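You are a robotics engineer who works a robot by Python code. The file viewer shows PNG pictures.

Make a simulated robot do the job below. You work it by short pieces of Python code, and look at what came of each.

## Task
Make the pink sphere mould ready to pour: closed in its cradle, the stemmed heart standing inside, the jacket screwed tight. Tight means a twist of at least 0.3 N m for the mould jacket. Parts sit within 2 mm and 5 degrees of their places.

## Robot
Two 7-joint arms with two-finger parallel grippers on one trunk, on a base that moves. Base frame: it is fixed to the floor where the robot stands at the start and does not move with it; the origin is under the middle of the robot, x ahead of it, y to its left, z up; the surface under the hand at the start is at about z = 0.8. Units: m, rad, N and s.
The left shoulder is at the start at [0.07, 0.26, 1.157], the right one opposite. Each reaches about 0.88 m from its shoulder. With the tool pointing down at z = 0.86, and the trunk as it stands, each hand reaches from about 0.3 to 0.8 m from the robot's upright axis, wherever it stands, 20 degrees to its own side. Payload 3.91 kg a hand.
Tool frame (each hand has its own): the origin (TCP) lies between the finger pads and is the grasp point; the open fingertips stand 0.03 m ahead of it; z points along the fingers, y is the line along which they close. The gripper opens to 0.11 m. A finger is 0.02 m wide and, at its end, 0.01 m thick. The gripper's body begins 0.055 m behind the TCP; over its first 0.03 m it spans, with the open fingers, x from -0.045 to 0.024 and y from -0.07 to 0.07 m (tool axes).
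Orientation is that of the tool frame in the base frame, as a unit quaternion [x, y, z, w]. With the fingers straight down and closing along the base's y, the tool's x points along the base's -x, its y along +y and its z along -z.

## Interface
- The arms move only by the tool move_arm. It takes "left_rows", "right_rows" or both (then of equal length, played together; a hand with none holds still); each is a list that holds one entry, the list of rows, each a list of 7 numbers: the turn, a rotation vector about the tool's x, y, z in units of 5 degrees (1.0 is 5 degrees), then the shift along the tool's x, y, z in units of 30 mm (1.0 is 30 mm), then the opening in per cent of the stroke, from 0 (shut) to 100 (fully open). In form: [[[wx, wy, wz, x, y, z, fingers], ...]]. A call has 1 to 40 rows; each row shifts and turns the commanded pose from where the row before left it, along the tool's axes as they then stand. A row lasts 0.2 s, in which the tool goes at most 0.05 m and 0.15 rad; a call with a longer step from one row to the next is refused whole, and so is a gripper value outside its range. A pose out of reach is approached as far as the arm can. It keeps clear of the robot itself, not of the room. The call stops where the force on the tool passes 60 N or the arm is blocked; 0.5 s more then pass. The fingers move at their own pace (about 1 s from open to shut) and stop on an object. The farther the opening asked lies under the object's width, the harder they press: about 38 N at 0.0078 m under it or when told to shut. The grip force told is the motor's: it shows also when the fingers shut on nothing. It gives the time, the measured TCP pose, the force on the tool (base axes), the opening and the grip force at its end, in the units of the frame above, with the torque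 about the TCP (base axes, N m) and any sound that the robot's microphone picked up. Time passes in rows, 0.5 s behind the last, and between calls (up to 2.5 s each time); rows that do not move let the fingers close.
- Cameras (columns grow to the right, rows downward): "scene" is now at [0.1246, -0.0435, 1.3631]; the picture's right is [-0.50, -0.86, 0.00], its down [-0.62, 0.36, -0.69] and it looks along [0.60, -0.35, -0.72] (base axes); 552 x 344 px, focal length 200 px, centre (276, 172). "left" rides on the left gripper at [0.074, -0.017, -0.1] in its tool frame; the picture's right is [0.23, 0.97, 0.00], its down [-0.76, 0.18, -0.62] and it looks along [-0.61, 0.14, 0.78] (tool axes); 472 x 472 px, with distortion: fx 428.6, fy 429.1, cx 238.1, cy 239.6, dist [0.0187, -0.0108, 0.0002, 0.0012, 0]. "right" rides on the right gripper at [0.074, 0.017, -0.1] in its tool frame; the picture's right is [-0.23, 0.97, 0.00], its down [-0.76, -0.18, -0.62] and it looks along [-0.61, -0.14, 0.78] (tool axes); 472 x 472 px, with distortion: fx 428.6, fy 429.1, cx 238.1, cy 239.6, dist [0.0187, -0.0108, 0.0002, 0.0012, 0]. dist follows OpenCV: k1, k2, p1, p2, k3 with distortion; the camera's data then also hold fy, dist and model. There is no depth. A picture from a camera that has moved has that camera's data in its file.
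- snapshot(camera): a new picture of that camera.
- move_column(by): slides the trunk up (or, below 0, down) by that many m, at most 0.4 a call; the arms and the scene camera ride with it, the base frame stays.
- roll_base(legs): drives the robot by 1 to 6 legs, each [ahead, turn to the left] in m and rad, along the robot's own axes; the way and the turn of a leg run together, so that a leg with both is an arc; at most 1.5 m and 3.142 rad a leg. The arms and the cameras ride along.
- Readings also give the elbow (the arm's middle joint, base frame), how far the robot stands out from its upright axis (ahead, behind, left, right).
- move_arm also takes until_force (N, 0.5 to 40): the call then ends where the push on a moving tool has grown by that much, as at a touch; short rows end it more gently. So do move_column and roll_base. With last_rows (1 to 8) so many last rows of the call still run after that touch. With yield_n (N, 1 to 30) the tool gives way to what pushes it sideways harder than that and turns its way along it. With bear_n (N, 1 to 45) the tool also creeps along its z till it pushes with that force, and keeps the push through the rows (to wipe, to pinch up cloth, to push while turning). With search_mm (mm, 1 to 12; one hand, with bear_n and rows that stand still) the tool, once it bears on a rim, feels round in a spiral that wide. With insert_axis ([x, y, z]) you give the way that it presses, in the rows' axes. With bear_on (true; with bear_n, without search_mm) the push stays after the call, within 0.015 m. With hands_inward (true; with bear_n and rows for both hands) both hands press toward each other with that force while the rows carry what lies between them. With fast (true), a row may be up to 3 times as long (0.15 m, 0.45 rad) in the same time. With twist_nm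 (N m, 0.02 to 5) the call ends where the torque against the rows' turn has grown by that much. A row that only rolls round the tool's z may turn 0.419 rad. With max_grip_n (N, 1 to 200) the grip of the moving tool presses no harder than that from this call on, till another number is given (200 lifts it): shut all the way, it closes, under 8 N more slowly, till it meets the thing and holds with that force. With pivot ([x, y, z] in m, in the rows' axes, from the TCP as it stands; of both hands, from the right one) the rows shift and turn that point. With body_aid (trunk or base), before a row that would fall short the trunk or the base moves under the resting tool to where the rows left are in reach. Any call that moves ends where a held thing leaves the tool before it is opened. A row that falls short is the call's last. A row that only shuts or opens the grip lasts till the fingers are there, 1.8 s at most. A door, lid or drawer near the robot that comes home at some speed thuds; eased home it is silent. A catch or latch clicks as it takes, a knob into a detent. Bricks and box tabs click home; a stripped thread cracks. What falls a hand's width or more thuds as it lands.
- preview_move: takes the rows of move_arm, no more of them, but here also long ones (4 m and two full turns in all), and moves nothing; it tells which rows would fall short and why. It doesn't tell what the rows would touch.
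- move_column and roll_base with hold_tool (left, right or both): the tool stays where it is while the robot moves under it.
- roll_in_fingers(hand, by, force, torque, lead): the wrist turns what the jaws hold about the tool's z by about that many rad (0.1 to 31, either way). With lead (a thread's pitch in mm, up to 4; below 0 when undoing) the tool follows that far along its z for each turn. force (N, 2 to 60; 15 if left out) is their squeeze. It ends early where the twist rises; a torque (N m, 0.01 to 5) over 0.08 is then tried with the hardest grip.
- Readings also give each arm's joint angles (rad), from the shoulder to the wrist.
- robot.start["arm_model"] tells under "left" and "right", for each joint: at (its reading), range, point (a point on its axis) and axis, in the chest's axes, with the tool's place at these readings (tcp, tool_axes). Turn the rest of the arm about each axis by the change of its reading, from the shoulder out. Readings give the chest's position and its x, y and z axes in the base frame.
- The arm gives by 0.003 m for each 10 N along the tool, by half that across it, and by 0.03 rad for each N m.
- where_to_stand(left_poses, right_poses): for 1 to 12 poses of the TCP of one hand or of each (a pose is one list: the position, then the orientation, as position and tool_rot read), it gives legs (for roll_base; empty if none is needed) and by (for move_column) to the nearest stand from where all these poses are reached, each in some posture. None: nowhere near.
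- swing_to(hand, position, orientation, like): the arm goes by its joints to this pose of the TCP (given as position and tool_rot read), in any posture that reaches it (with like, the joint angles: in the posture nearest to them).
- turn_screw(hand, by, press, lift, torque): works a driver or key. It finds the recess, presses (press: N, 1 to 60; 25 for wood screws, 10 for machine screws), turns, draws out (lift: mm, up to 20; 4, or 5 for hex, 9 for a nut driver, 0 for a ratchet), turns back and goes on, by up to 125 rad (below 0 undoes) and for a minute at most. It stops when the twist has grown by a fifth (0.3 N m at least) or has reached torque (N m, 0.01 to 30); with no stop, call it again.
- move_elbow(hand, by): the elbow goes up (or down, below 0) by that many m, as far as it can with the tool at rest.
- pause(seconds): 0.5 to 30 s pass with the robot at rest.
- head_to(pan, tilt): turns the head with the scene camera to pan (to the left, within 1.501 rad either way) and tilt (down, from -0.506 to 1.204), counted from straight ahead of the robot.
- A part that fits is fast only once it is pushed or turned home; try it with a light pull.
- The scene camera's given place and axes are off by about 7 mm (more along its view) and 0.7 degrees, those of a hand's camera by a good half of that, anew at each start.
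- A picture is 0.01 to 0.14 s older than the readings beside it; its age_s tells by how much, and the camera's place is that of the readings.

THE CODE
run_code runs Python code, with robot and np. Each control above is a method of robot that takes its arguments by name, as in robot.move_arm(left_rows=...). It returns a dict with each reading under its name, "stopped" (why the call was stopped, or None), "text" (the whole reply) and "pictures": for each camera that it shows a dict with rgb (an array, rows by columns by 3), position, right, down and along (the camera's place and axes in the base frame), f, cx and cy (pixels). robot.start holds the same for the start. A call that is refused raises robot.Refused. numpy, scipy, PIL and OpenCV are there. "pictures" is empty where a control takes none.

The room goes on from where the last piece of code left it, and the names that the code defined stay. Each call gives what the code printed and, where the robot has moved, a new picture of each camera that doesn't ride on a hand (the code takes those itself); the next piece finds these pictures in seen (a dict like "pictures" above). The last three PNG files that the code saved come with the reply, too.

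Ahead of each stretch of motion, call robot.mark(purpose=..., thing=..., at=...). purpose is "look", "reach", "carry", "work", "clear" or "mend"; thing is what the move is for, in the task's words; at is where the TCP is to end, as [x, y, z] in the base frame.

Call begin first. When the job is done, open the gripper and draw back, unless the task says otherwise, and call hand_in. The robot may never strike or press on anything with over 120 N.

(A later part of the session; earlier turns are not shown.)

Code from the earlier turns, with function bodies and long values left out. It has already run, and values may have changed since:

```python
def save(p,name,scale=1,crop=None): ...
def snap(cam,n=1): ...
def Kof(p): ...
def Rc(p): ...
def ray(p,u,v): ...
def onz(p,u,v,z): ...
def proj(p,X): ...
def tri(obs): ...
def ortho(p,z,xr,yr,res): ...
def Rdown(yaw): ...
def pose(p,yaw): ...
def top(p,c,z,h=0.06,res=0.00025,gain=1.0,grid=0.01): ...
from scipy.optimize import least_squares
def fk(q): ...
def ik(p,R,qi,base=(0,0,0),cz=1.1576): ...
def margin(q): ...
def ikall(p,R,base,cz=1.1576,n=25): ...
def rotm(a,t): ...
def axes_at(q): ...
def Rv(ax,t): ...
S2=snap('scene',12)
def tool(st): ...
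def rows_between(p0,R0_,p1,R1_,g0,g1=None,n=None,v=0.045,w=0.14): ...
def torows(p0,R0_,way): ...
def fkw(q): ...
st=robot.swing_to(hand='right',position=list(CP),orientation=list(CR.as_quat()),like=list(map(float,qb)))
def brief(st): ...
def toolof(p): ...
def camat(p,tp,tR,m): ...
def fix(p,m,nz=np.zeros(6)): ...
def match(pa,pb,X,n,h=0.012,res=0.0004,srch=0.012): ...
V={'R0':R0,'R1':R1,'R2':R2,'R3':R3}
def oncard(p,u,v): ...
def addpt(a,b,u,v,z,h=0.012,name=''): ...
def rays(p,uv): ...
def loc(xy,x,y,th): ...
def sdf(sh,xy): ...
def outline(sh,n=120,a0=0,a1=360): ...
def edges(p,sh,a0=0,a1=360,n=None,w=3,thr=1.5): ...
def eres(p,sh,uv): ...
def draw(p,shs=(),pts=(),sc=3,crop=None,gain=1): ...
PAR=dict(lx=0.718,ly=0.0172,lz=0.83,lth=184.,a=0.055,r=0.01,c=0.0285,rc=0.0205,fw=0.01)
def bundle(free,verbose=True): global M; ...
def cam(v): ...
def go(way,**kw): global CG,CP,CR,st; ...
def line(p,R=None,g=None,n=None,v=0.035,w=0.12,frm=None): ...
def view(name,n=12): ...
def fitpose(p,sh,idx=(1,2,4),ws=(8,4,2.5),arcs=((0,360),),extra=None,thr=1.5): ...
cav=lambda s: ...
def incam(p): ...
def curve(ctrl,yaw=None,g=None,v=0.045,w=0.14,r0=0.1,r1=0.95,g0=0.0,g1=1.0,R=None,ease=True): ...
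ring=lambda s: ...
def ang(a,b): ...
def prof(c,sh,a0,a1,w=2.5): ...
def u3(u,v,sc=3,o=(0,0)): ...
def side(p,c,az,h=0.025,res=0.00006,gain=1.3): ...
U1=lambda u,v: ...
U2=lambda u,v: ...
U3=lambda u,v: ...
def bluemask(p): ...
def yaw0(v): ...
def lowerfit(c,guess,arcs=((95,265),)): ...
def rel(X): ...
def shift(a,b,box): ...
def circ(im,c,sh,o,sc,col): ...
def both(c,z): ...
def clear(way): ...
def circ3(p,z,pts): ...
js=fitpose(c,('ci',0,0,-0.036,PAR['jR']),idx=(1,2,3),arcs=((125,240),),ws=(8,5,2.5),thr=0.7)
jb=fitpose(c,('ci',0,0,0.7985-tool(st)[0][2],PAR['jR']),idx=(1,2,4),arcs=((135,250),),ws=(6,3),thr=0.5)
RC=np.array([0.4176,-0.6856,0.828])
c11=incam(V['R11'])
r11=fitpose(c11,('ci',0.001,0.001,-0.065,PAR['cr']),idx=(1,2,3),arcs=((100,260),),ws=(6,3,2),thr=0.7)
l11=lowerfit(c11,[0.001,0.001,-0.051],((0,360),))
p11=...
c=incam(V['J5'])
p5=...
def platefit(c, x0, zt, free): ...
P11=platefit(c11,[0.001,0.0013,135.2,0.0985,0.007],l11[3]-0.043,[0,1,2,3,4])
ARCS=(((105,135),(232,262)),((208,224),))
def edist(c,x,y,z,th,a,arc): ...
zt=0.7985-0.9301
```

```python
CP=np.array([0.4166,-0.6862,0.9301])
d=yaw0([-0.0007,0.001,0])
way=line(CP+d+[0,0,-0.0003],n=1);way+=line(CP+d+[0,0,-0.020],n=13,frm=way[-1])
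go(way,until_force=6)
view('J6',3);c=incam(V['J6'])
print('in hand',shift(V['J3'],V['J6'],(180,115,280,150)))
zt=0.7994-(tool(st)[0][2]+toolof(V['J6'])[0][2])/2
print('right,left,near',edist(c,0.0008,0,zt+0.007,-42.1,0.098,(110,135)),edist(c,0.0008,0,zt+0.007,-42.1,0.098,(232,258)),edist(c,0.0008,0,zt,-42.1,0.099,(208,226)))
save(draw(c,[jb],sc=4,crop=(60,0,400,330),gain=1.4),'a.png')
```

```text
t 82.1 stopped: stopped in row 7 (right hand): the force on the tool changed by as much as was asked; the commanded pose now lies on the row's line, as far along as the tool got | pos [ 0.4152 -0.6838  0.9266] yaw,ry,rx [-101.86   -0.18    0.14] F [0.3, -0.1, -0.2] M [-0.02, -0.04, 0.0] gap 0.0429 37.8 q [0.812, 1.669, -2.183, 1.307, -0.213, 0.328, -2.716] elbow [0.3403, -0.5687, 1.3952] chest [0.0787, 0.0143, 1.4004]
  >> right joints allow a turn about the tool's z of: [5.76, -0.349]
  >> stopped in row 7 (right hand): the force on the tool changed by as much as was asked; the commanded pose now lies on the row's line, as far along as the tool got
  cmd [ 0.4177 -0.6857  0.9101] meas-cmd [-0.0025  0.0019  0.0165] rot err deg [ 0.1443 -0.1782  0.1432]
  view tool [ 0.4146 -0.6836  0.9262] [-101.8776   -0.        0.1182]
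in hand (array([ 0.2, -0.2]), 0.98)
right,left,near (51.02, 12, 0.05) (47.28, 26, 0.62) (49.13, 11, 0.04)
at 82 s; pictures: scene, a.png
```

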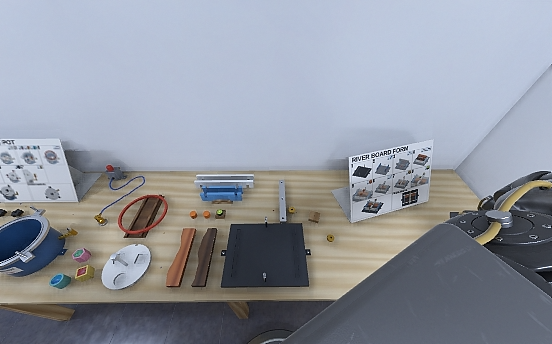

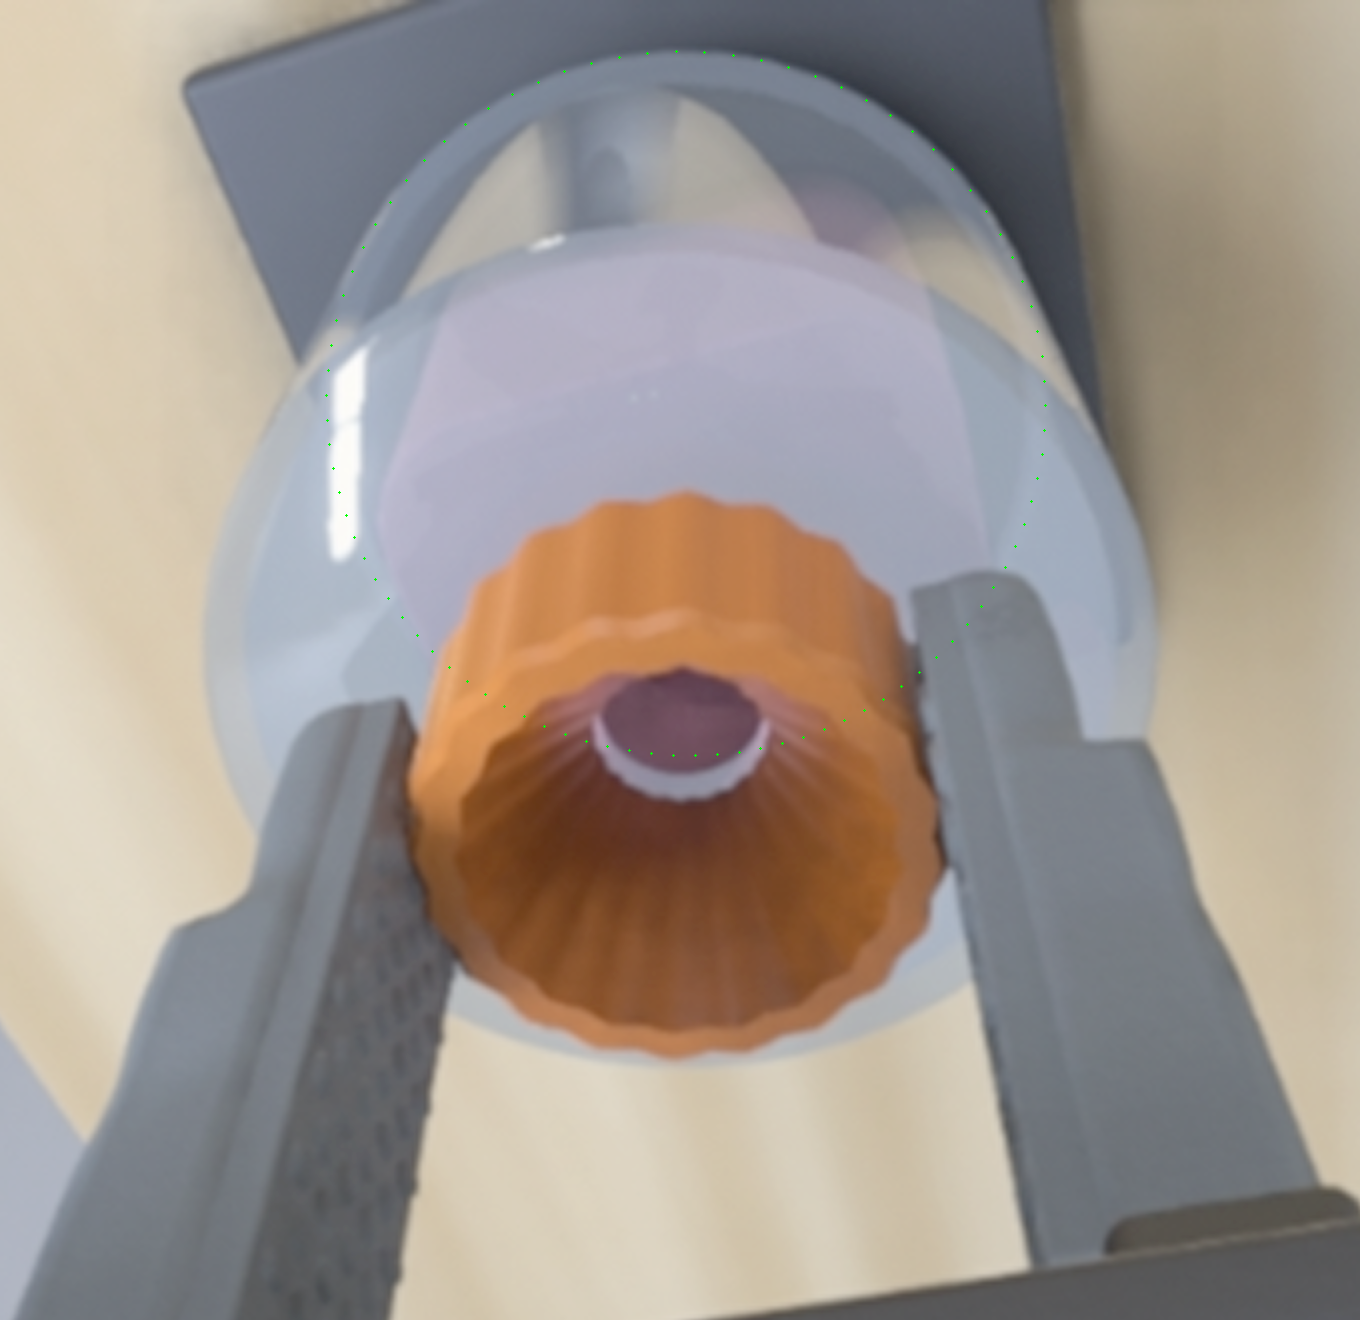

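```python
CP=np.array([0.4152,-0.6839,0.9264])
d=yaw0([0.0012,0.0016,0])
way=line(CP+d+[0,0,0.0003],n=2);way+=line(CP+d+[0,0,-0.016],n=11,frm=way[-1])
go(way,until_force=6)
def jcheck(name):
    view(name,3);c=incam(V[name])
    print('in hand',shift(V['J3'],V[name],(180,115,280,150)))
    zt=0.7994-(tool(st)[0][2]+toolof(V[name])[0][2])/2
    e=edist(c,0.0008,0,zt+0.007,-42.1,0.098,(110,135)),edist(c,0.0008,0,zt+0.007,-42.1,0.098,(232,256)),edist(c,0.0008,0,zt,-42.1,0.099,(208,226));print(e)
    print('ring - jacket x,y mm',round(50.27-e[2][0],2),round((e[0][0]-49.55-e[1][0]+48.82)/2,2))
    save(draw(c,[jb],sc=4,crop=(60,0,400,330),gain=1.4),'a.png')
jcheck('J7')
```

```text
t 84.2 stopped: stopped in row 8 (right hand): the force on the tool changed by as much as was asked; the commanded pose now lies on the row's line, as far along as the tool got | pos [ 0.4182 -0.6858  0.9236] yaw,ry,rx [-101.86    0.14    0.18] F [-0.1, 1.5, -0.2] M [0.01, 0.03, 0.01] gap 0.0429 37.7 q [0.803, 1.653, -2.192, 1.285, -0.195, 0.342, -2.704] elbow [0.3448, -0.5691, 1.3889] chest [0.0774, 0.0145, 1.399]
  >> right joints allow a turn about the tool's z of: [5.76, -0.349]
  >> stopped in row 8 (right hand): the force on the tool changed by as much as was asked; the commanded pose now lies on the row's line, as far along as the tool got
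  cmd [ 0.4165 -0.6854  0.9104] meas-cmd [ 0.0017 -0.0004  0.0132] rot err deg [0.1782 0.1443 0.1432]
  view tool [ 0.4168 -0.6853  0.923 ] [-101.7888    0.1562    0.1414]
in hand (array([ 0.2, -0.8]), 0.98)
((49.56, 14, 0.1), (48.69, 24, 0.04), (50.67, 12, 0.04))
ring - jacket x,y mm -0.4 0.07
at 84 s; pictures: scene, a.png
```

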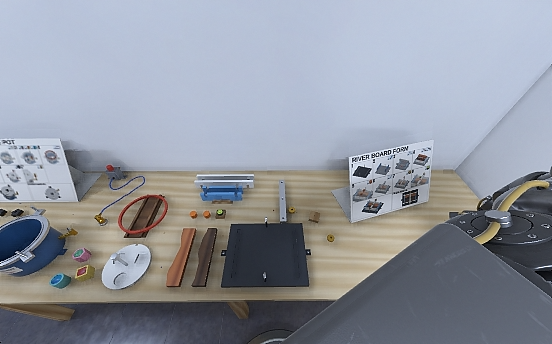

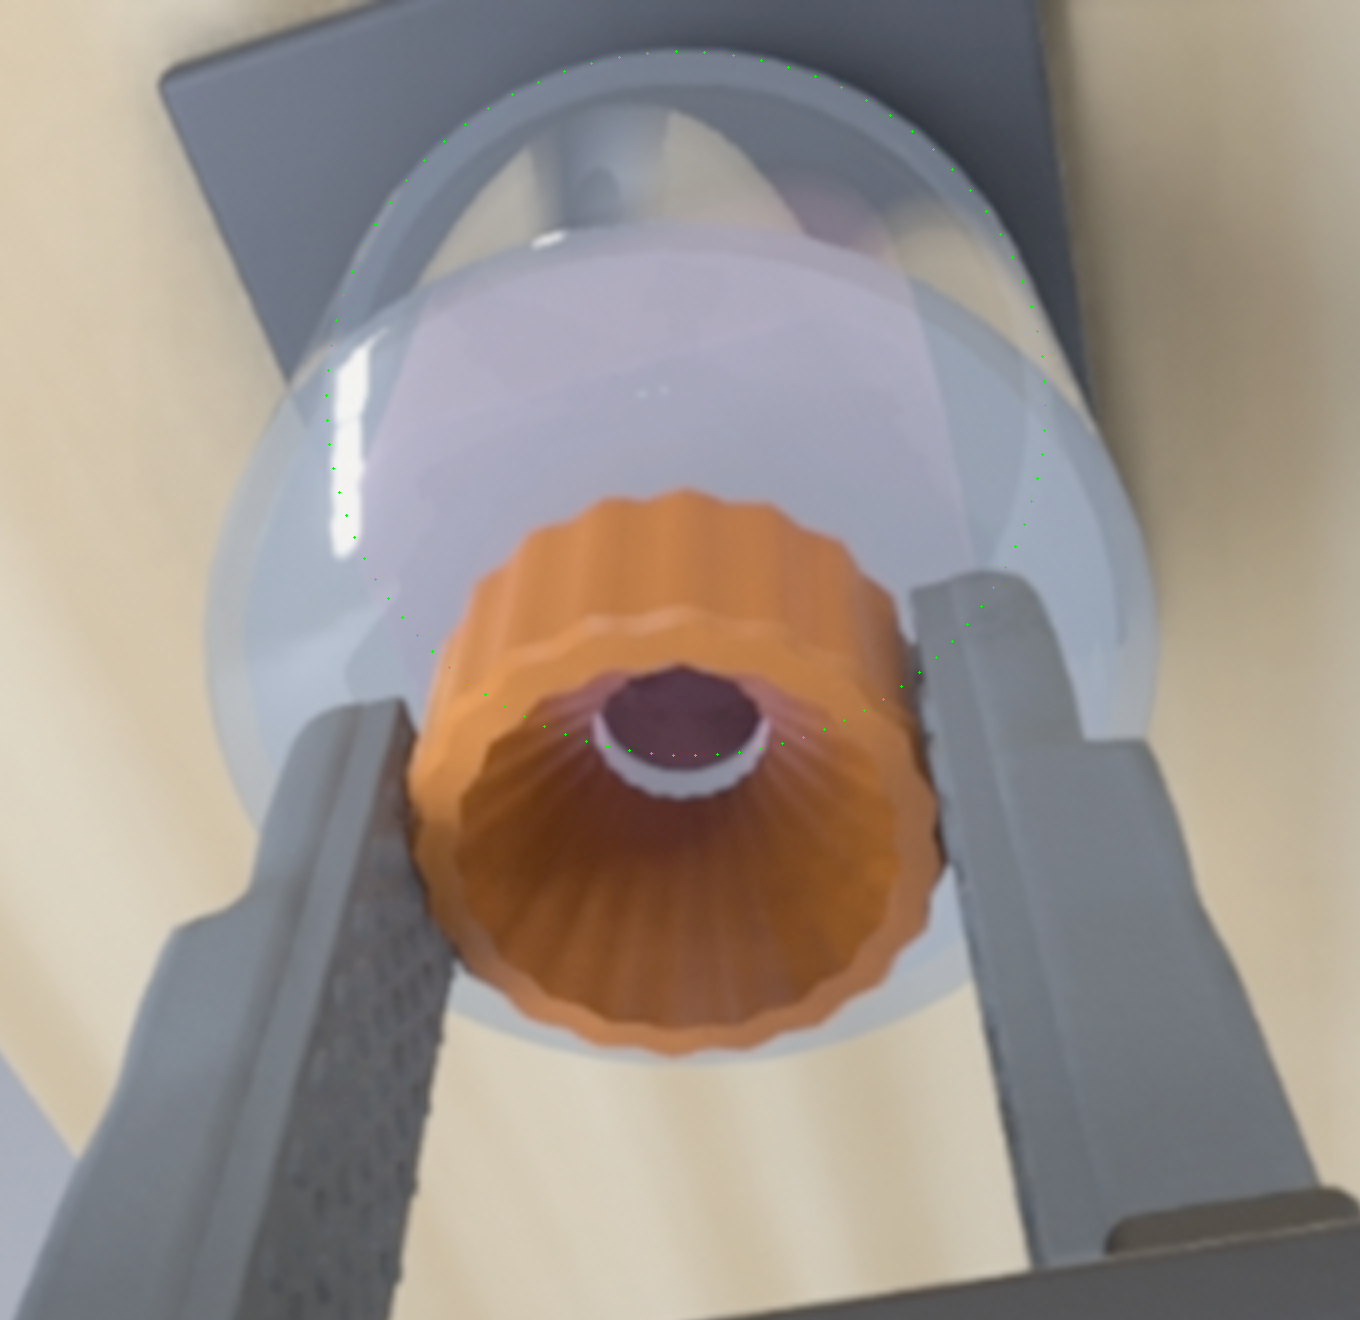

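```python
robot.mark(purpose='work',thing='mould jacket',at=[0.4175,-0.6855,0.912])
def turn(total,n,g=0,**kw):
    global st
    rows=[[0,0,float(total/n/np.radians(5)),0,0,0,g]]*n
    st=robot.move_arm(right_rows=[rows],**kw);brief(st);return st
try: turn(5.5,16,bear_n=8,twist_nm=0.55,pivot=[-0.0005,0,0])
except robot.Refused as ex:
    print('refused',ex); turn(5.5,16,bear_n=8,twist_nm=0.55)
view('J8',3);c=incam(V['J8']);print('in hand',shift(V['J3'],V['J8'],(180,115,280,150)))
save(draw(c,[jb],sc=4,crop=(60,0,400,330),gain=1.4),'a.png')
```

```text
t 87.9 stopped: None | pos [ 0.4177 -0.6851  0.9211] yaw,ry,rx [-56.87   0.11  -0.2 ] F [0.4, 1.0, 4.7] M [0.03, 0.05, 0.07] gap 0.0429 37.9 q [1.026, 1.658, -2.381, 1.276, -0.234, 0.332, 2.768] elbow [0.3395, -0.5699, 1.3848] chest [0.0772, 0.015, 1.3991]
  >> right joints allow a turn about the tool's z of: [0.175, -5.76]
  view tool [ 0.4175 -0.6849  0.9202] [-56.9217   0.1219  -0.0753]
in hand (array([ 0.2, -1. ]), 0.93)
at 88 s; pictures: scene, a.png
```

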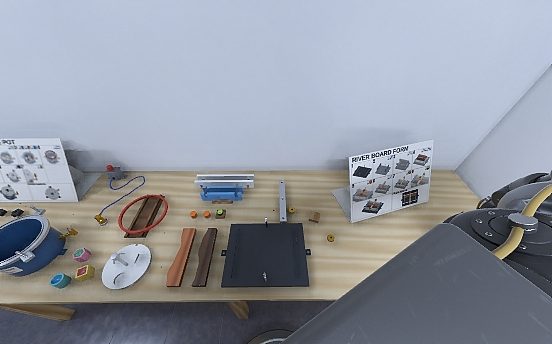

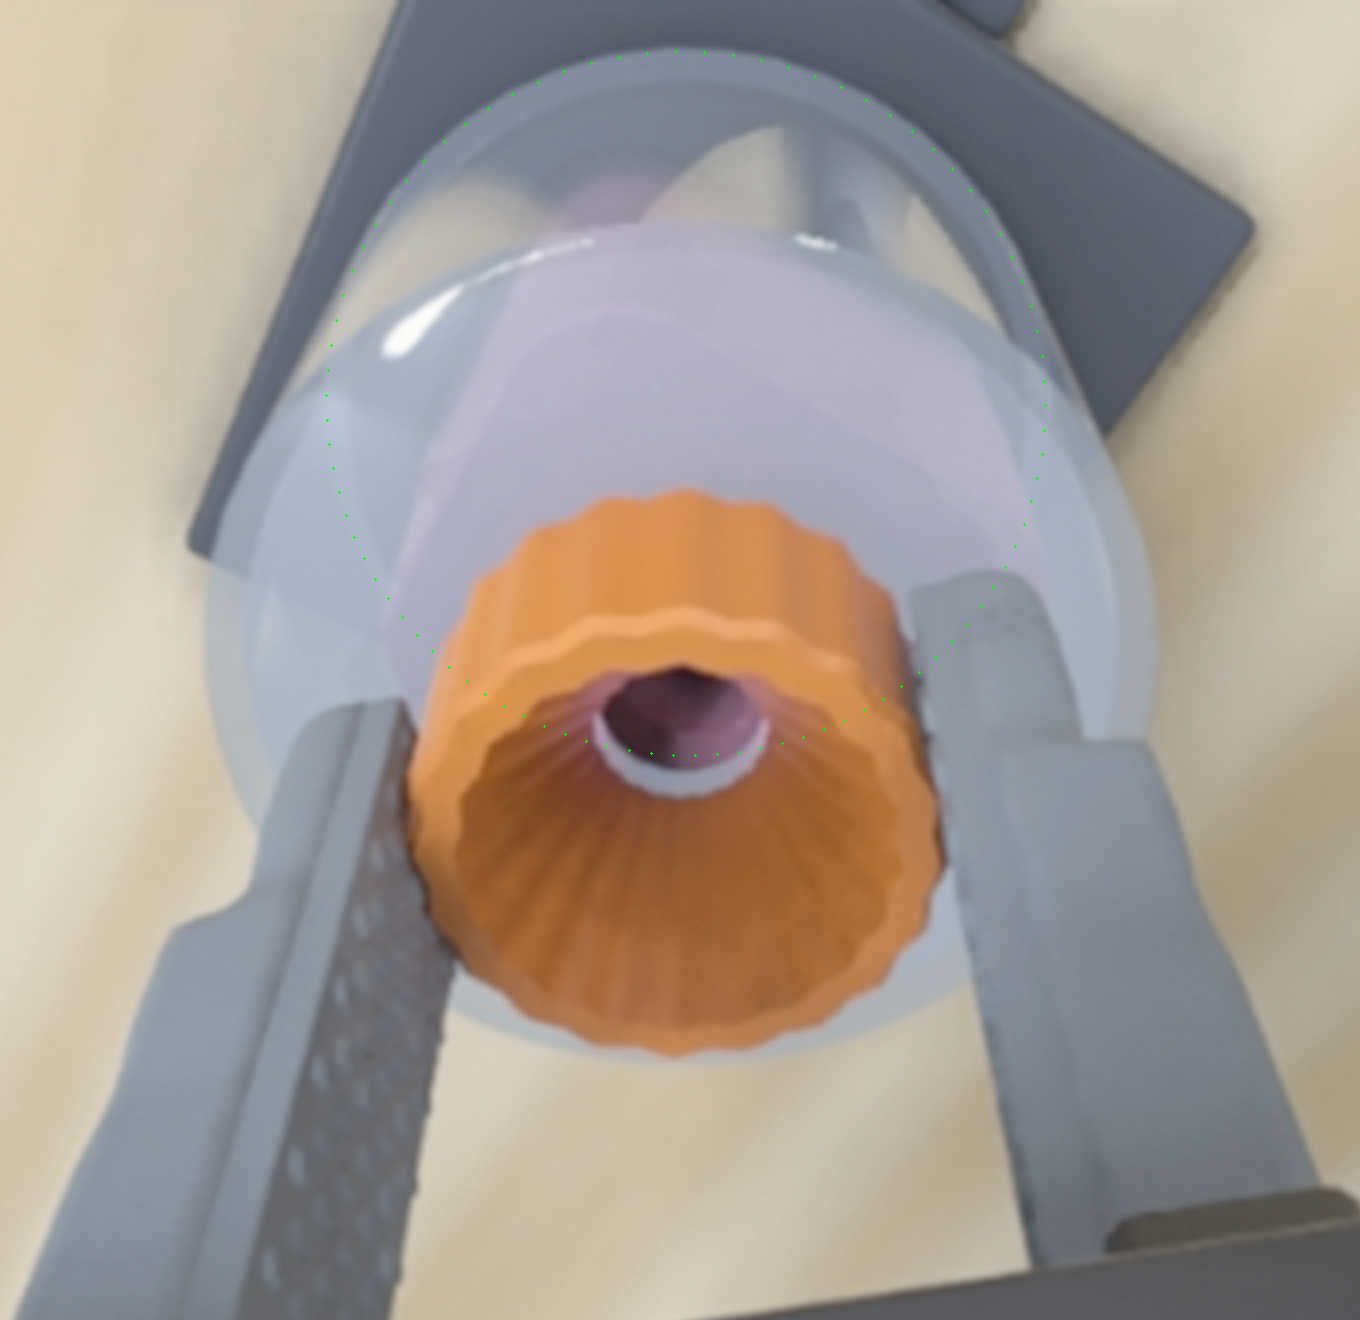

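```python
def rewind(total,n,up):
    global st
    g=0.056/0.11*100
    rows=[[0,0,0,0,0,-up/0.03,0],[0,0,0,0,0,0,g]]+[[0,0,-float(total/n/np.radians(5)),0,0,0,g]]*n+[[0,0,0,0,0,0,g],[0,0,0,0,0,0,0]]
    st=robot.move_arm(right_rows=[rows],pivot=[-0.0004,0,0]);brief(st);return st
def jlook(name):
    view(name,3);c=incam(V[name])
    a=fitpose(c,js,idx=(1,2,3),arcs=((125,240),),ws=(8,5,2.5),thr=0.7)
    b=fitpose(c,('ci',a[1],a[2],a[3]-0.063,jb[4]),idx=(1,2),arcs=((135,250),),ws=(5,3,2),thr=0.5)
    save(draw(c,[a,b],sc=4,crop=(60,0,400,330),gain=1.4),'a.png');return a
rewind(5.45,14,0.0018)
a=jlook('J9')
if np.hypot(a[1],a[2])<0.003 and abs(a[3]+0.0343)<0.0035:
    turn(5.45,16,bear_n=8,twist_nm=0.5,pivot=[-0.0004,0,0]);a=jlook('J10')
```

```text
t 93.2 stopped: None | pos [ 0.4186 -0.6874  0.9202] yaw,ry,rx [-104.79    0.07    0.09] F [-0.3, 1.6, 0.8] M [-0.02, -0.02, 0.0] gap 0.0418 38.1 q [0.365, 1.625, -1.841, 1.274, -0.101, 0.347, -2.587] elbow [0.3604, -0.5654, 1.3905] chest [0.0787, 0.0128, 1.4016]
  >> right joints allow a turn about the tool's z of: [5.585, -0.349]
  view tool [ 0.4169 -0.6858  0.921 ] [-104.7646    0.0976    0.2118]
fit [-0.0006  0.     -0.0348] n 27 med 0.14
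fit [-0.0005 -0.    ] n 27 med 0.19
t 96.9 stopped: None | pos [ 0.4184 -0.6874  0.9168] yaw,ry,rx [-57.49  -0.05  -0.16] F [1.3, 0.8, 5.7] M [0.02, 0.03, 0.05] gap 0.0418 38.1 q [0.396, 1.614, -1.876, 1.26, -0.098, 0.349, 2.875] elbow [0.358, -0.566, 1.3864] chest [0.078, 0.0138, 1.4021]
  >> right joints allow a turn about the tool's z of: [0.175, -5.76]
  view tool [ 0.4171 -0.6867  0.9167] [-57.6234   0.1304  -0.0574]
fit [-0.0025  0.0001 -0.0278] n 24 med 0.35
fit [-0.0016  0.0006] n 27 med 0.12
at 97 s; pictures: scene, a.png
```

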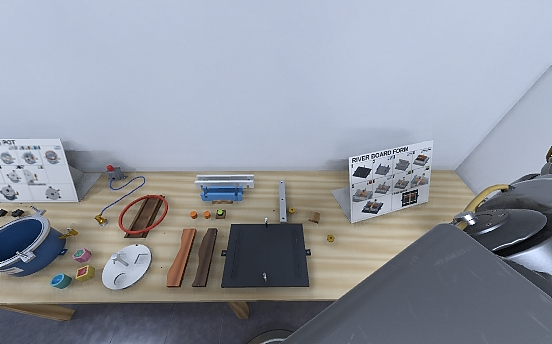

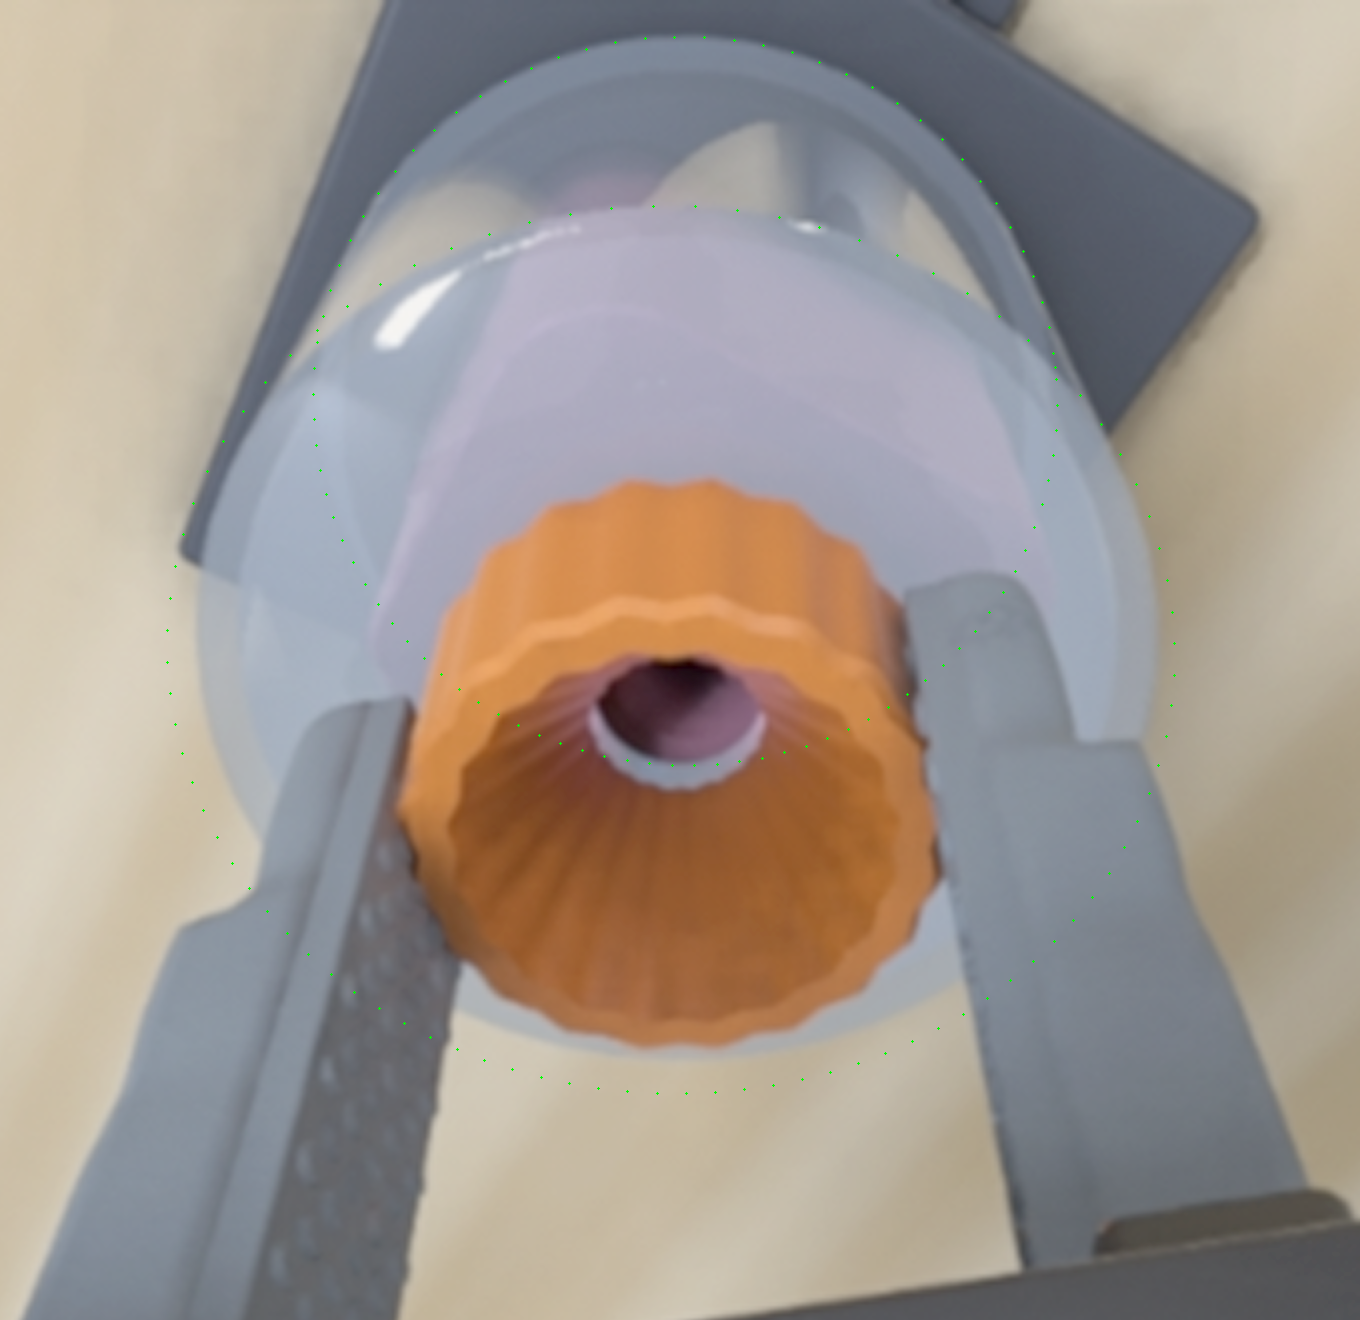

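```python
def rewind(total,n,up):
    global st
    g=0.056/0.11*100
    rows=[[0,0,0,0,0,-up/0.03,0],[0,0,0,0,0,0,g]]+[[0,0,-float(total/n/np.radians(5)),0,0,0,g]]*n+[[0,0,0,0,0,0,g],[0,0,0,0,0,0,0]]
    st=robot.move_arm(right_rows=[rows]);brief(st);return st
def jlook(name):
    view(name,3);c=incam(V[name])
    a=fitpose(c,js,idx=(1,2,3),arcs=((105,275),),ws=(8,5,2.5),thr=0.7)
    b=fitpose(c,('ci',a[1],a[2],a[3]-0.063,jb[4]),idx=(1,2),arcs=((135,250),),ws=(5,3,2),thr=0.5)
    print('shoulder z',(tool(st)[0][2]+toolof(V[name])[0][2])/2+a[3])
    save(draw(c,[a,b],sc=4,crop=(60,0,400,330),gain=1.4),'a.png');return a
rewind(5.45,14,0.0022)
a=jlook('J11')
if np.hypot(a[1],a[2])<0.003 and abs(a[3]+0.0343)<0.0035:
    turn(5.35,18,bear_n=8,twist_nm=0.4);a=jlook('J12')
```

```text
t 101.9 stopped: None | pos [ 0.4179 -0.687   0.9168] yaw,ry,rx [-104.79    0.02   -0.16] F [1.2, -1.6, -0.2] M [0.05, 0.05, -0.05] gap 0.0431 38.0 q [0.035, 1.614, -1.552, 1.269, -0.058, 0.34, -2.555] elbow [0.3605, -0.561, 1.3872] chest [0.0796, 0.013, 1.402]
  >> right joints allow a turn about the tool's z of: [5.585, -0.349]
  view tool [ 0.4168 -0.6869  0.9165] [-104.8437   -0.0358   -0.2755]
fit [-0.0014  0.     -0.0339] n 40 med 0.16
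fit [-0.0015 -0.0002] n 27 med 0.27
shoulder z 0.8827304615037133
t 106.0 stopped: None | pos [ 0.4187 -0.6882  0.9148] yaw,ry,rx [-51.59  -0.16  -0.2 ] F [2.9, -0.7, 6.2] M [0.04, 0.05, 0.08] gap 0.0431 37.7 q [0.077, 1.606, -1.593, 1.257, -0.054, 0.346, 2.798] elbow [0.3617, -0.5596, 1.3834] chest [0.0785, 0.0151, 1.4014]
  >> right joints allow a turn about the tool's z of: [0.175, -5.76]
  view tool [ 0.4174 -0.6877  0.9141] [-51.5737  -0.183   -0.2308]
fit [-0.0014 -0.     -0.0339] n 37 med 0.17
fit [-0.0016 -0.0004] n 28 med 0.27
shoulder z 0.8805272656047866
at 106 s; pictures: scene, a.png
```

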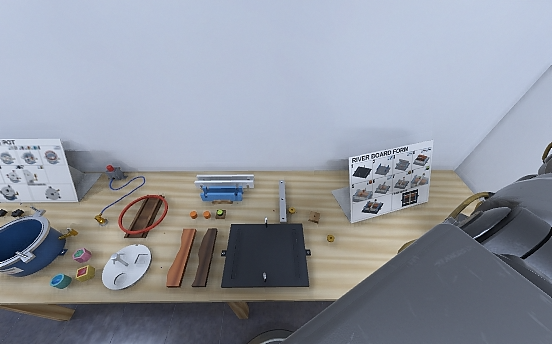

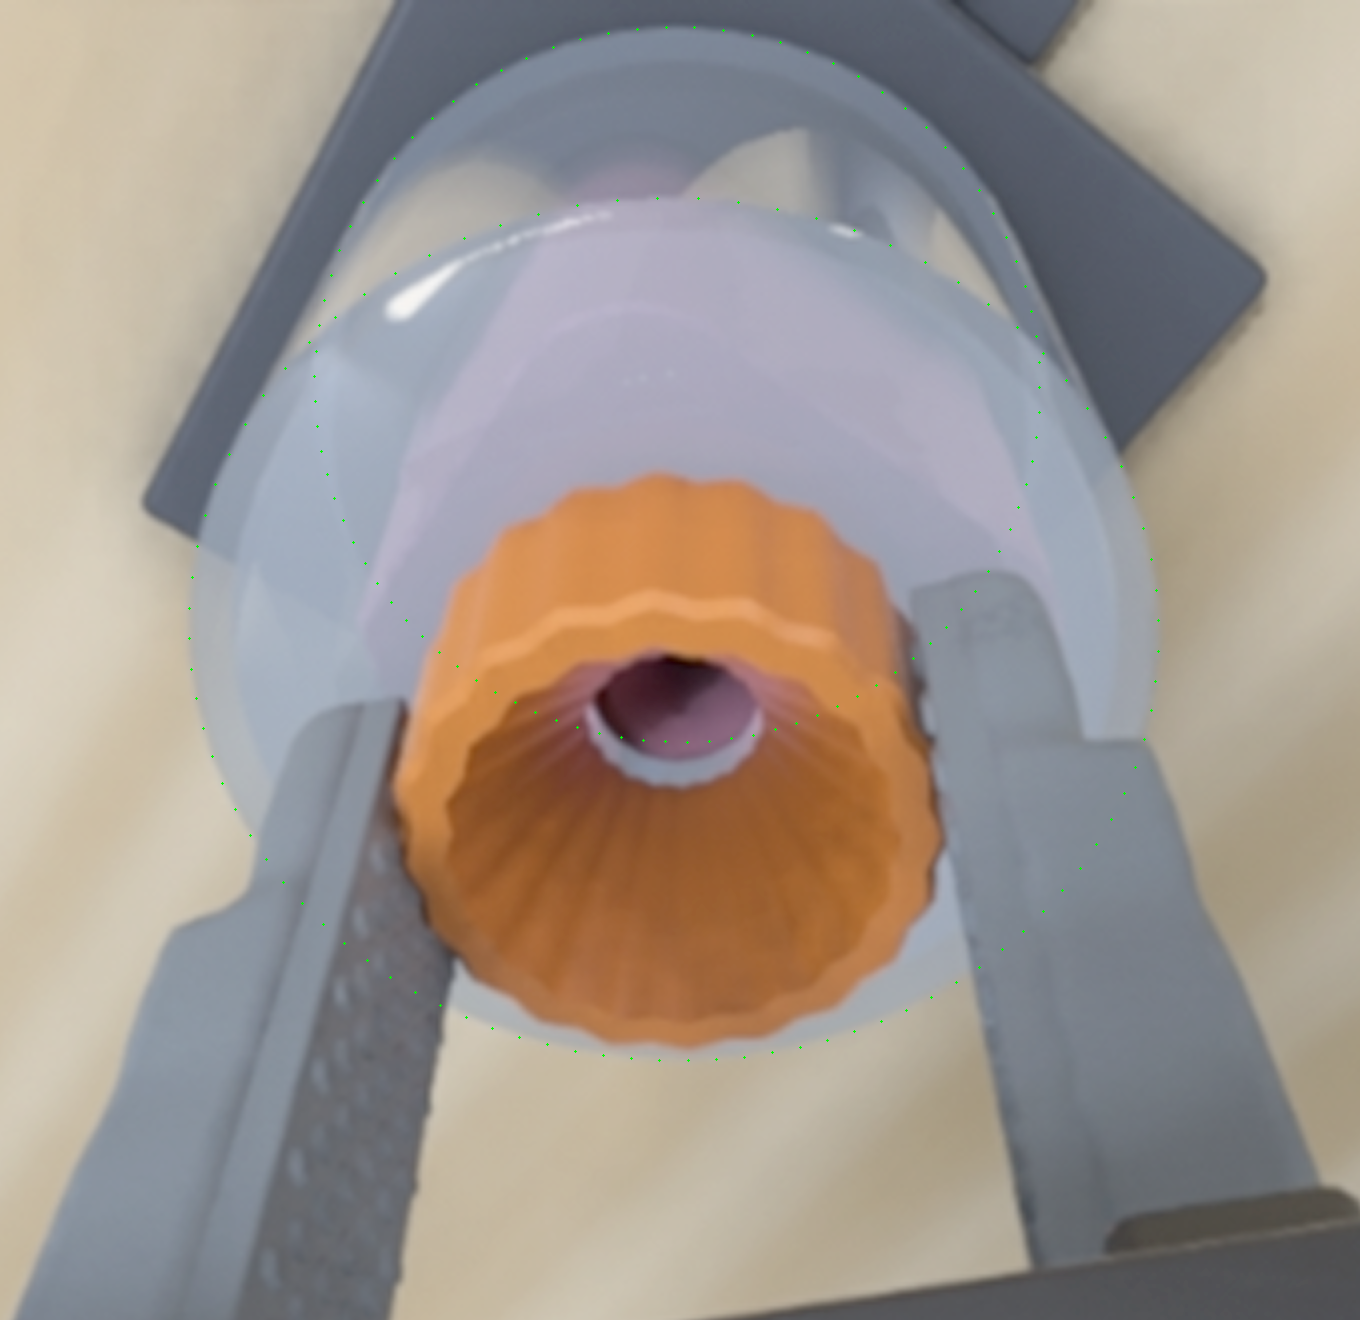

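```python
def rewind(total,n,up,dx=0.0,dy=0.0,**kw):
    global st
    g=0.056/0.11*100;u=np.radians(5)
    rows=[[0,0,0,0,0,-up/0.03,0],[0,0,0,0,0,0,g],[0,0,float(-0.14/u),float(dx/0.03),float(dy/0.03),0,g]]+[[0,0,-float((total-0.14)/n/u),0,0,0,g]]*n+[[0,0,0,0,0,0,g],[0,0,0,0,0,0,0]]
    st=robot.move_arm(right_rows=[rows],**kw);brief(st);return st
rewind(5.42,13,0.0024,0.0012,max_grip_n=22)
a=jlook('J13')
if np.hypot(a[1],a[2])<0.003 and abs(a[3]+0.0343)<0.0035:
    turn(5.4,27,bear_n=7,twist_nm=0.25,pivot=[float(-a[1]),0,0]);a=jlook('J14')
```

```text
t 111.4 stopped: None | pos [ 0.4175 -0.6868  0.9128] yaw,ry,rx [-100.71   -0.22   -0.26] F [2.4, -0.5, 0.9] M [-0.04, 0.0, -0.01] gap 0.043 22.7 q [-0.183, 1.609, -1.354, 1.267, -0.033, 0.335, -2.609] elbow [0.3641, -0.5631, 1.3839] chest [0.0788, 0.0153, 1.4015]
  >> right joints allow a turn about the tool's z of: [5.585, -0.349]
  view tool [ 0.4168 -0.6872  0.9126] [-100.9098   -0.1518   -0.2418]
fit [-0.0002 -0.     -0.0332] n 40 med 0.11
fit [-0.0003 -0.0005] n 27 med 0.18
shoulder z 0.8794650462286109
t 114.5 stopped: stopped in row 13 (right hand): the torque grew by the amount asked; the commanded pose is now the measured one | pos [ 0.4176 -0.6865  0.912 ] yaw,ry,rx [127.64  -0.26  -0.25] F [0.9, 1.3, 0.1] M [0.03, 0.02, -0.43] gap 0.0422 20.0 q [-0.152, 1.604, -1.381, 1.26, -0.037, 0.339, -0.318] elbow [0.3625, -0.5628, 1.3868] chest [0.0787, 0.0156, 1.4013]
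  >> right joints allow a turn about the tool's z of: [3.316, -2.618]
  >> stopped in row 13 (right hand): the torque grew by the amount asked; the commanded pose is now the measured one
  view tool [ 0.4164 -0.6861  0.9133] [127.6322  -0.2505  -0.2328]
fit [-0.0005 -0.     -0.0334] n 40 med 0.1
fit [-0.0001 -0.0002] n 26 med 0.14
shoulder z 0.8792480845793662
at 114 s; pictures: scene, a.png
```

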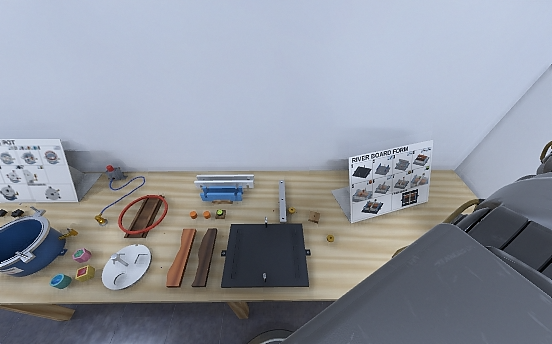

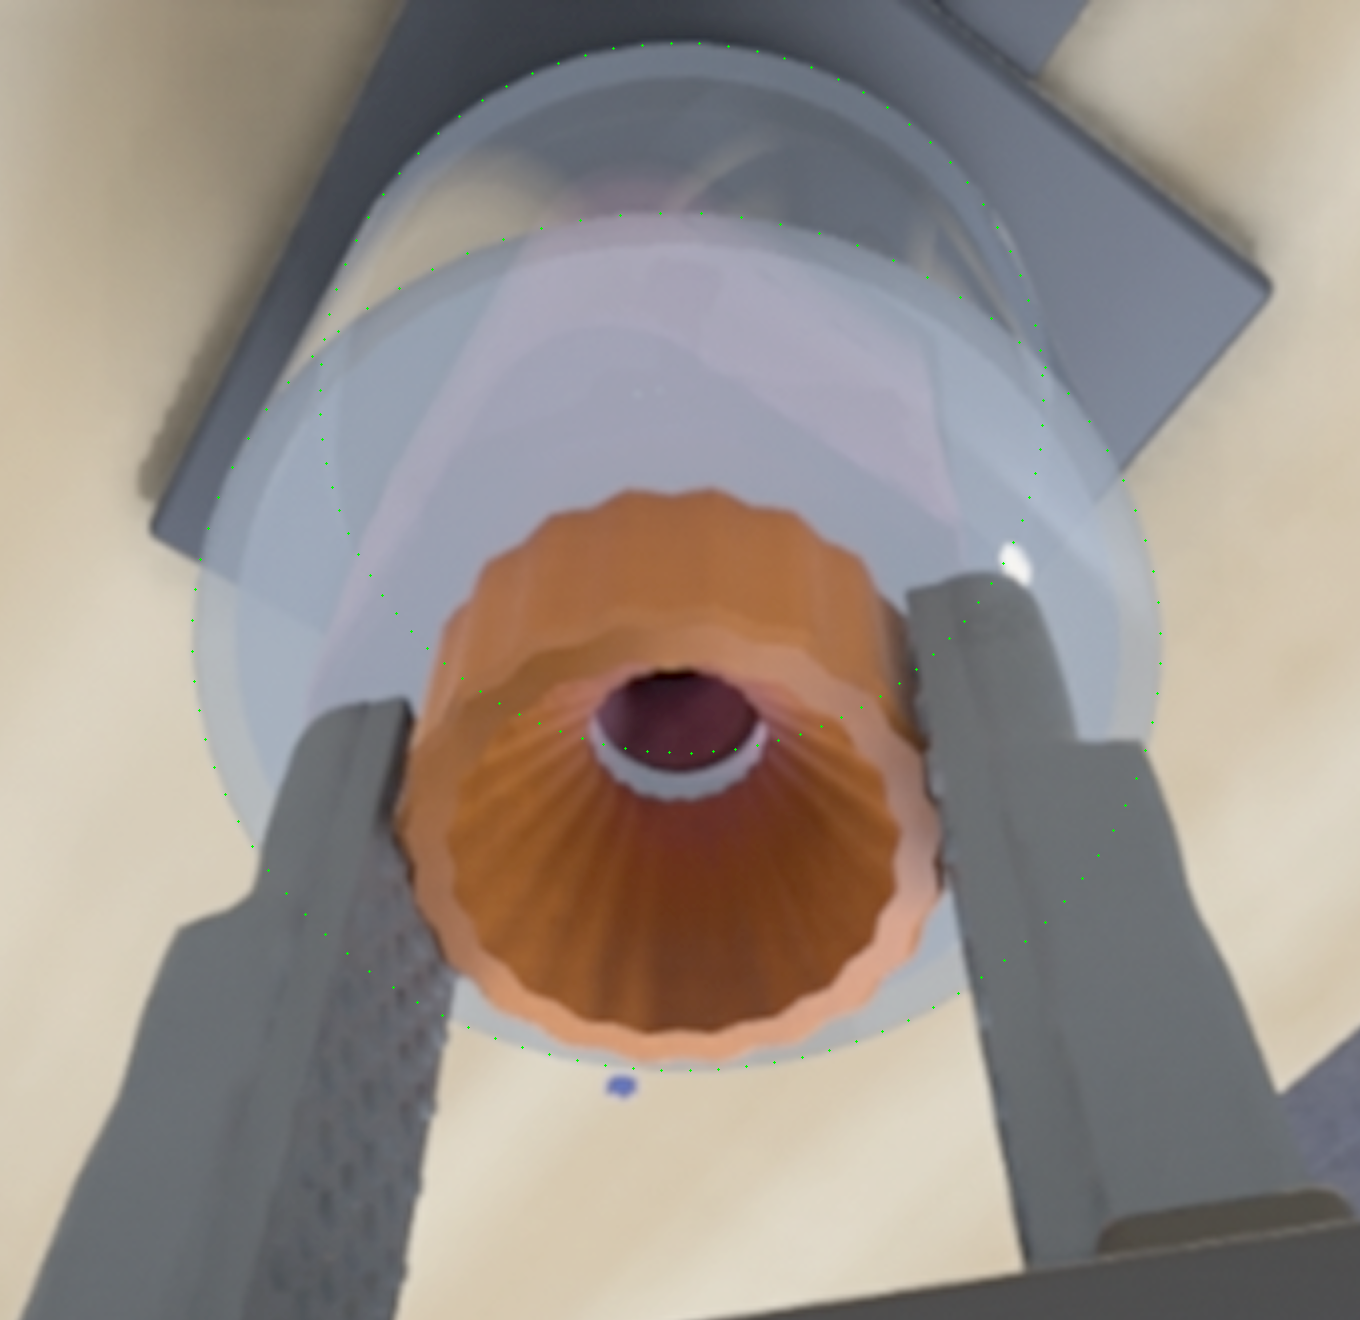

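```python
turn(0.032,4,max_grip_n=30)
view('J15',3);print('in hand',shift(V['J14'],V['J15'],(180,115,280,150)),'plate',shift(V['J14'],V['J15'],(355,50,395,95)))
```

```text
t 115.4 stopped: None | pos [ 0.4176 -0.6865  0.912 ] yaw,ry,rx [127.64  -0.26  -0.25] F [-0.5, 2.4, -0.7] M [-0.01, -0.03, 0.53] gap 0.0419 29.8 q [-0.154, 1.602, -1.381, 1.257, -0.037, 0.34, -0.316] elbow [0.3655, -0.5611, 1.3831] chest [0.0779, 0.0137, 1.4008]
  >> right joints allow a turn about the tool's z of: [3.316, -2.618]
  view tool [ 0.4163 -0.6861  0.9133] [127.5615  -0.2375  -0.2319]
in hand (array([0., 0.]), 1.0) plate (array([ 0. , -0.2]), 1.0)
at 115 s; pictures: scene
```

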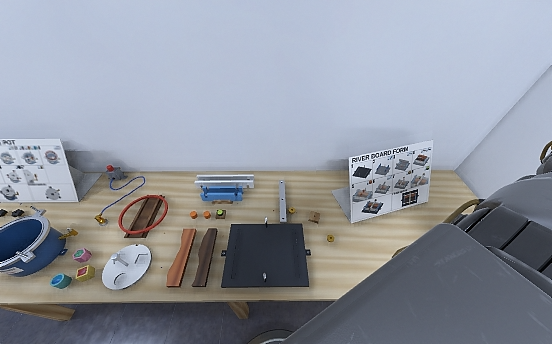

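```python
print(st['text'])
CP=np.array([0.4172,-0.6863,0.9125]);CR=Rdown(126.7);CG=0.0
robot.mark(purpose='clear',thing='mould jacket',at=[0.417,-0.686,1.05])
way=line(CP,g=0.07,n=1);way+=line(CP+[0,0,0.02],n=1,frm=way[-1]);way+=line([0.417,-0.686,1.05],g=0.11,n=4,frm=way[-1])
go(way)
view('F1',4);c=cam('F1')
a=fitpose(c,('ci',0.4172,-0.6862,0.879,PAR['jR']),idx=(1,2,3),arcs=((20,240),),ws=(5,3,2),thr=0.7)
u=fitpose(c,('sq',a[1],a[2],0.873,215.7,PAR['a'],PAR['r'],PAR['c']),idx=(1,2,4),ws=(3,2),thr=0.5)
save(draw(c,sc=2),'b.png');save(np.hstack([draw(c,[a,u],sc=5,crop=(140,0,320,170),gain=1.4),draw(c,sc=5,crop=(140,0,320,170),gain=1.0)]),'a.png')
S9=snap('scene',3);save(np.vstack([S2['rgb'][130:310,0:480],S9['rgb'][130:310,0:480]]),'s.png',3)
```

```text
clock: 115.4
left_position: [0.3745, 0.5162, 1.3547]
left_tool_rot: [-0.171, 0.985, -0.002, 0.0]
left_ft_force: [-0.2, -0.6, 0.1]
left_moment: [-0.01, -0.02, -0.01]
left_finger_gap: 0.1101
left_finger_force: 0.0
left_joint angles: [2.498, 0.812, -2.194, 1.955, -1.456, 0.59, 2.552]
left_elbow: [0.1375, 0.5855, 1.6164]
right_position: [0.4176, -0.6865, 0.912]
right_tool_rot: [0.897, -0.441, 0.003, 0.001]
right_ft_force: [-0.5, 2.4, -0.7]
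right_moment: [-0.01, -0.03, 0.53]
right_finger_gap: 0.0419
right_finger_force: 29.8
right_joint angles: [-0.154, 1.602, -1.381, 1.257, -0.037, 0.34, -0.316]
right_elbow: [0.3655, -0.5611, 1.3831]
right joints allow a turn about the tool's z of: [3.316, -2.618]
trunk travel left (down, up): [-0.912, 0.028]
robot x, y, heading: [0.0775, 0.0107, 0.343]
stands out: [0.503, 0.284, 0.599, 0.874]
chest position: [0.0779, 0.0137, 1.4008]
chest axes: [[0.9407, 0.3393, -0.0002], [-0.3393, 0.9407, -0.0002], [0.0001, 0.0003, 1.0]]
head pan, tilt: [-0.529, 0.803]
t 118.1 stopped: None | pos [ 0.4172 -0.6847  1.0482] yaw,ry,rx [126.61  -0.41   0.05] F [1.5, -0.1, 0.8] M [-0.04, 0.02, -0.04] gap 0.1094 0.1 q [-0.148, 1.95, -1.487, 1.546, 0.084, 0.394, -0.229] elbow [0.3718, -0.5434, 1.5099] chest [0.0777, 0.0137, 1.4008]
  >> right joints allow a turn about the tool's z of: [3.665, -3.142]
  cmd [ 0.417 -0.686  1.05 ] meas-cmd [ 0.0002  0.0013 -0.0018] rot err deg [ 0.0507 -0.4102 -0.0865]
  view tool [ 0.4151 -0.6847  1.0474] [126.522   -0.3908  -0.0827]
fit [ 0.4166 -0.6869  0.8803] n 52 med 0.06
fit [  0.4181  -0.6869 217.0924] n 57 med 0.39
at 118 s; pictures: scene, b.png, a.png, s.png
```

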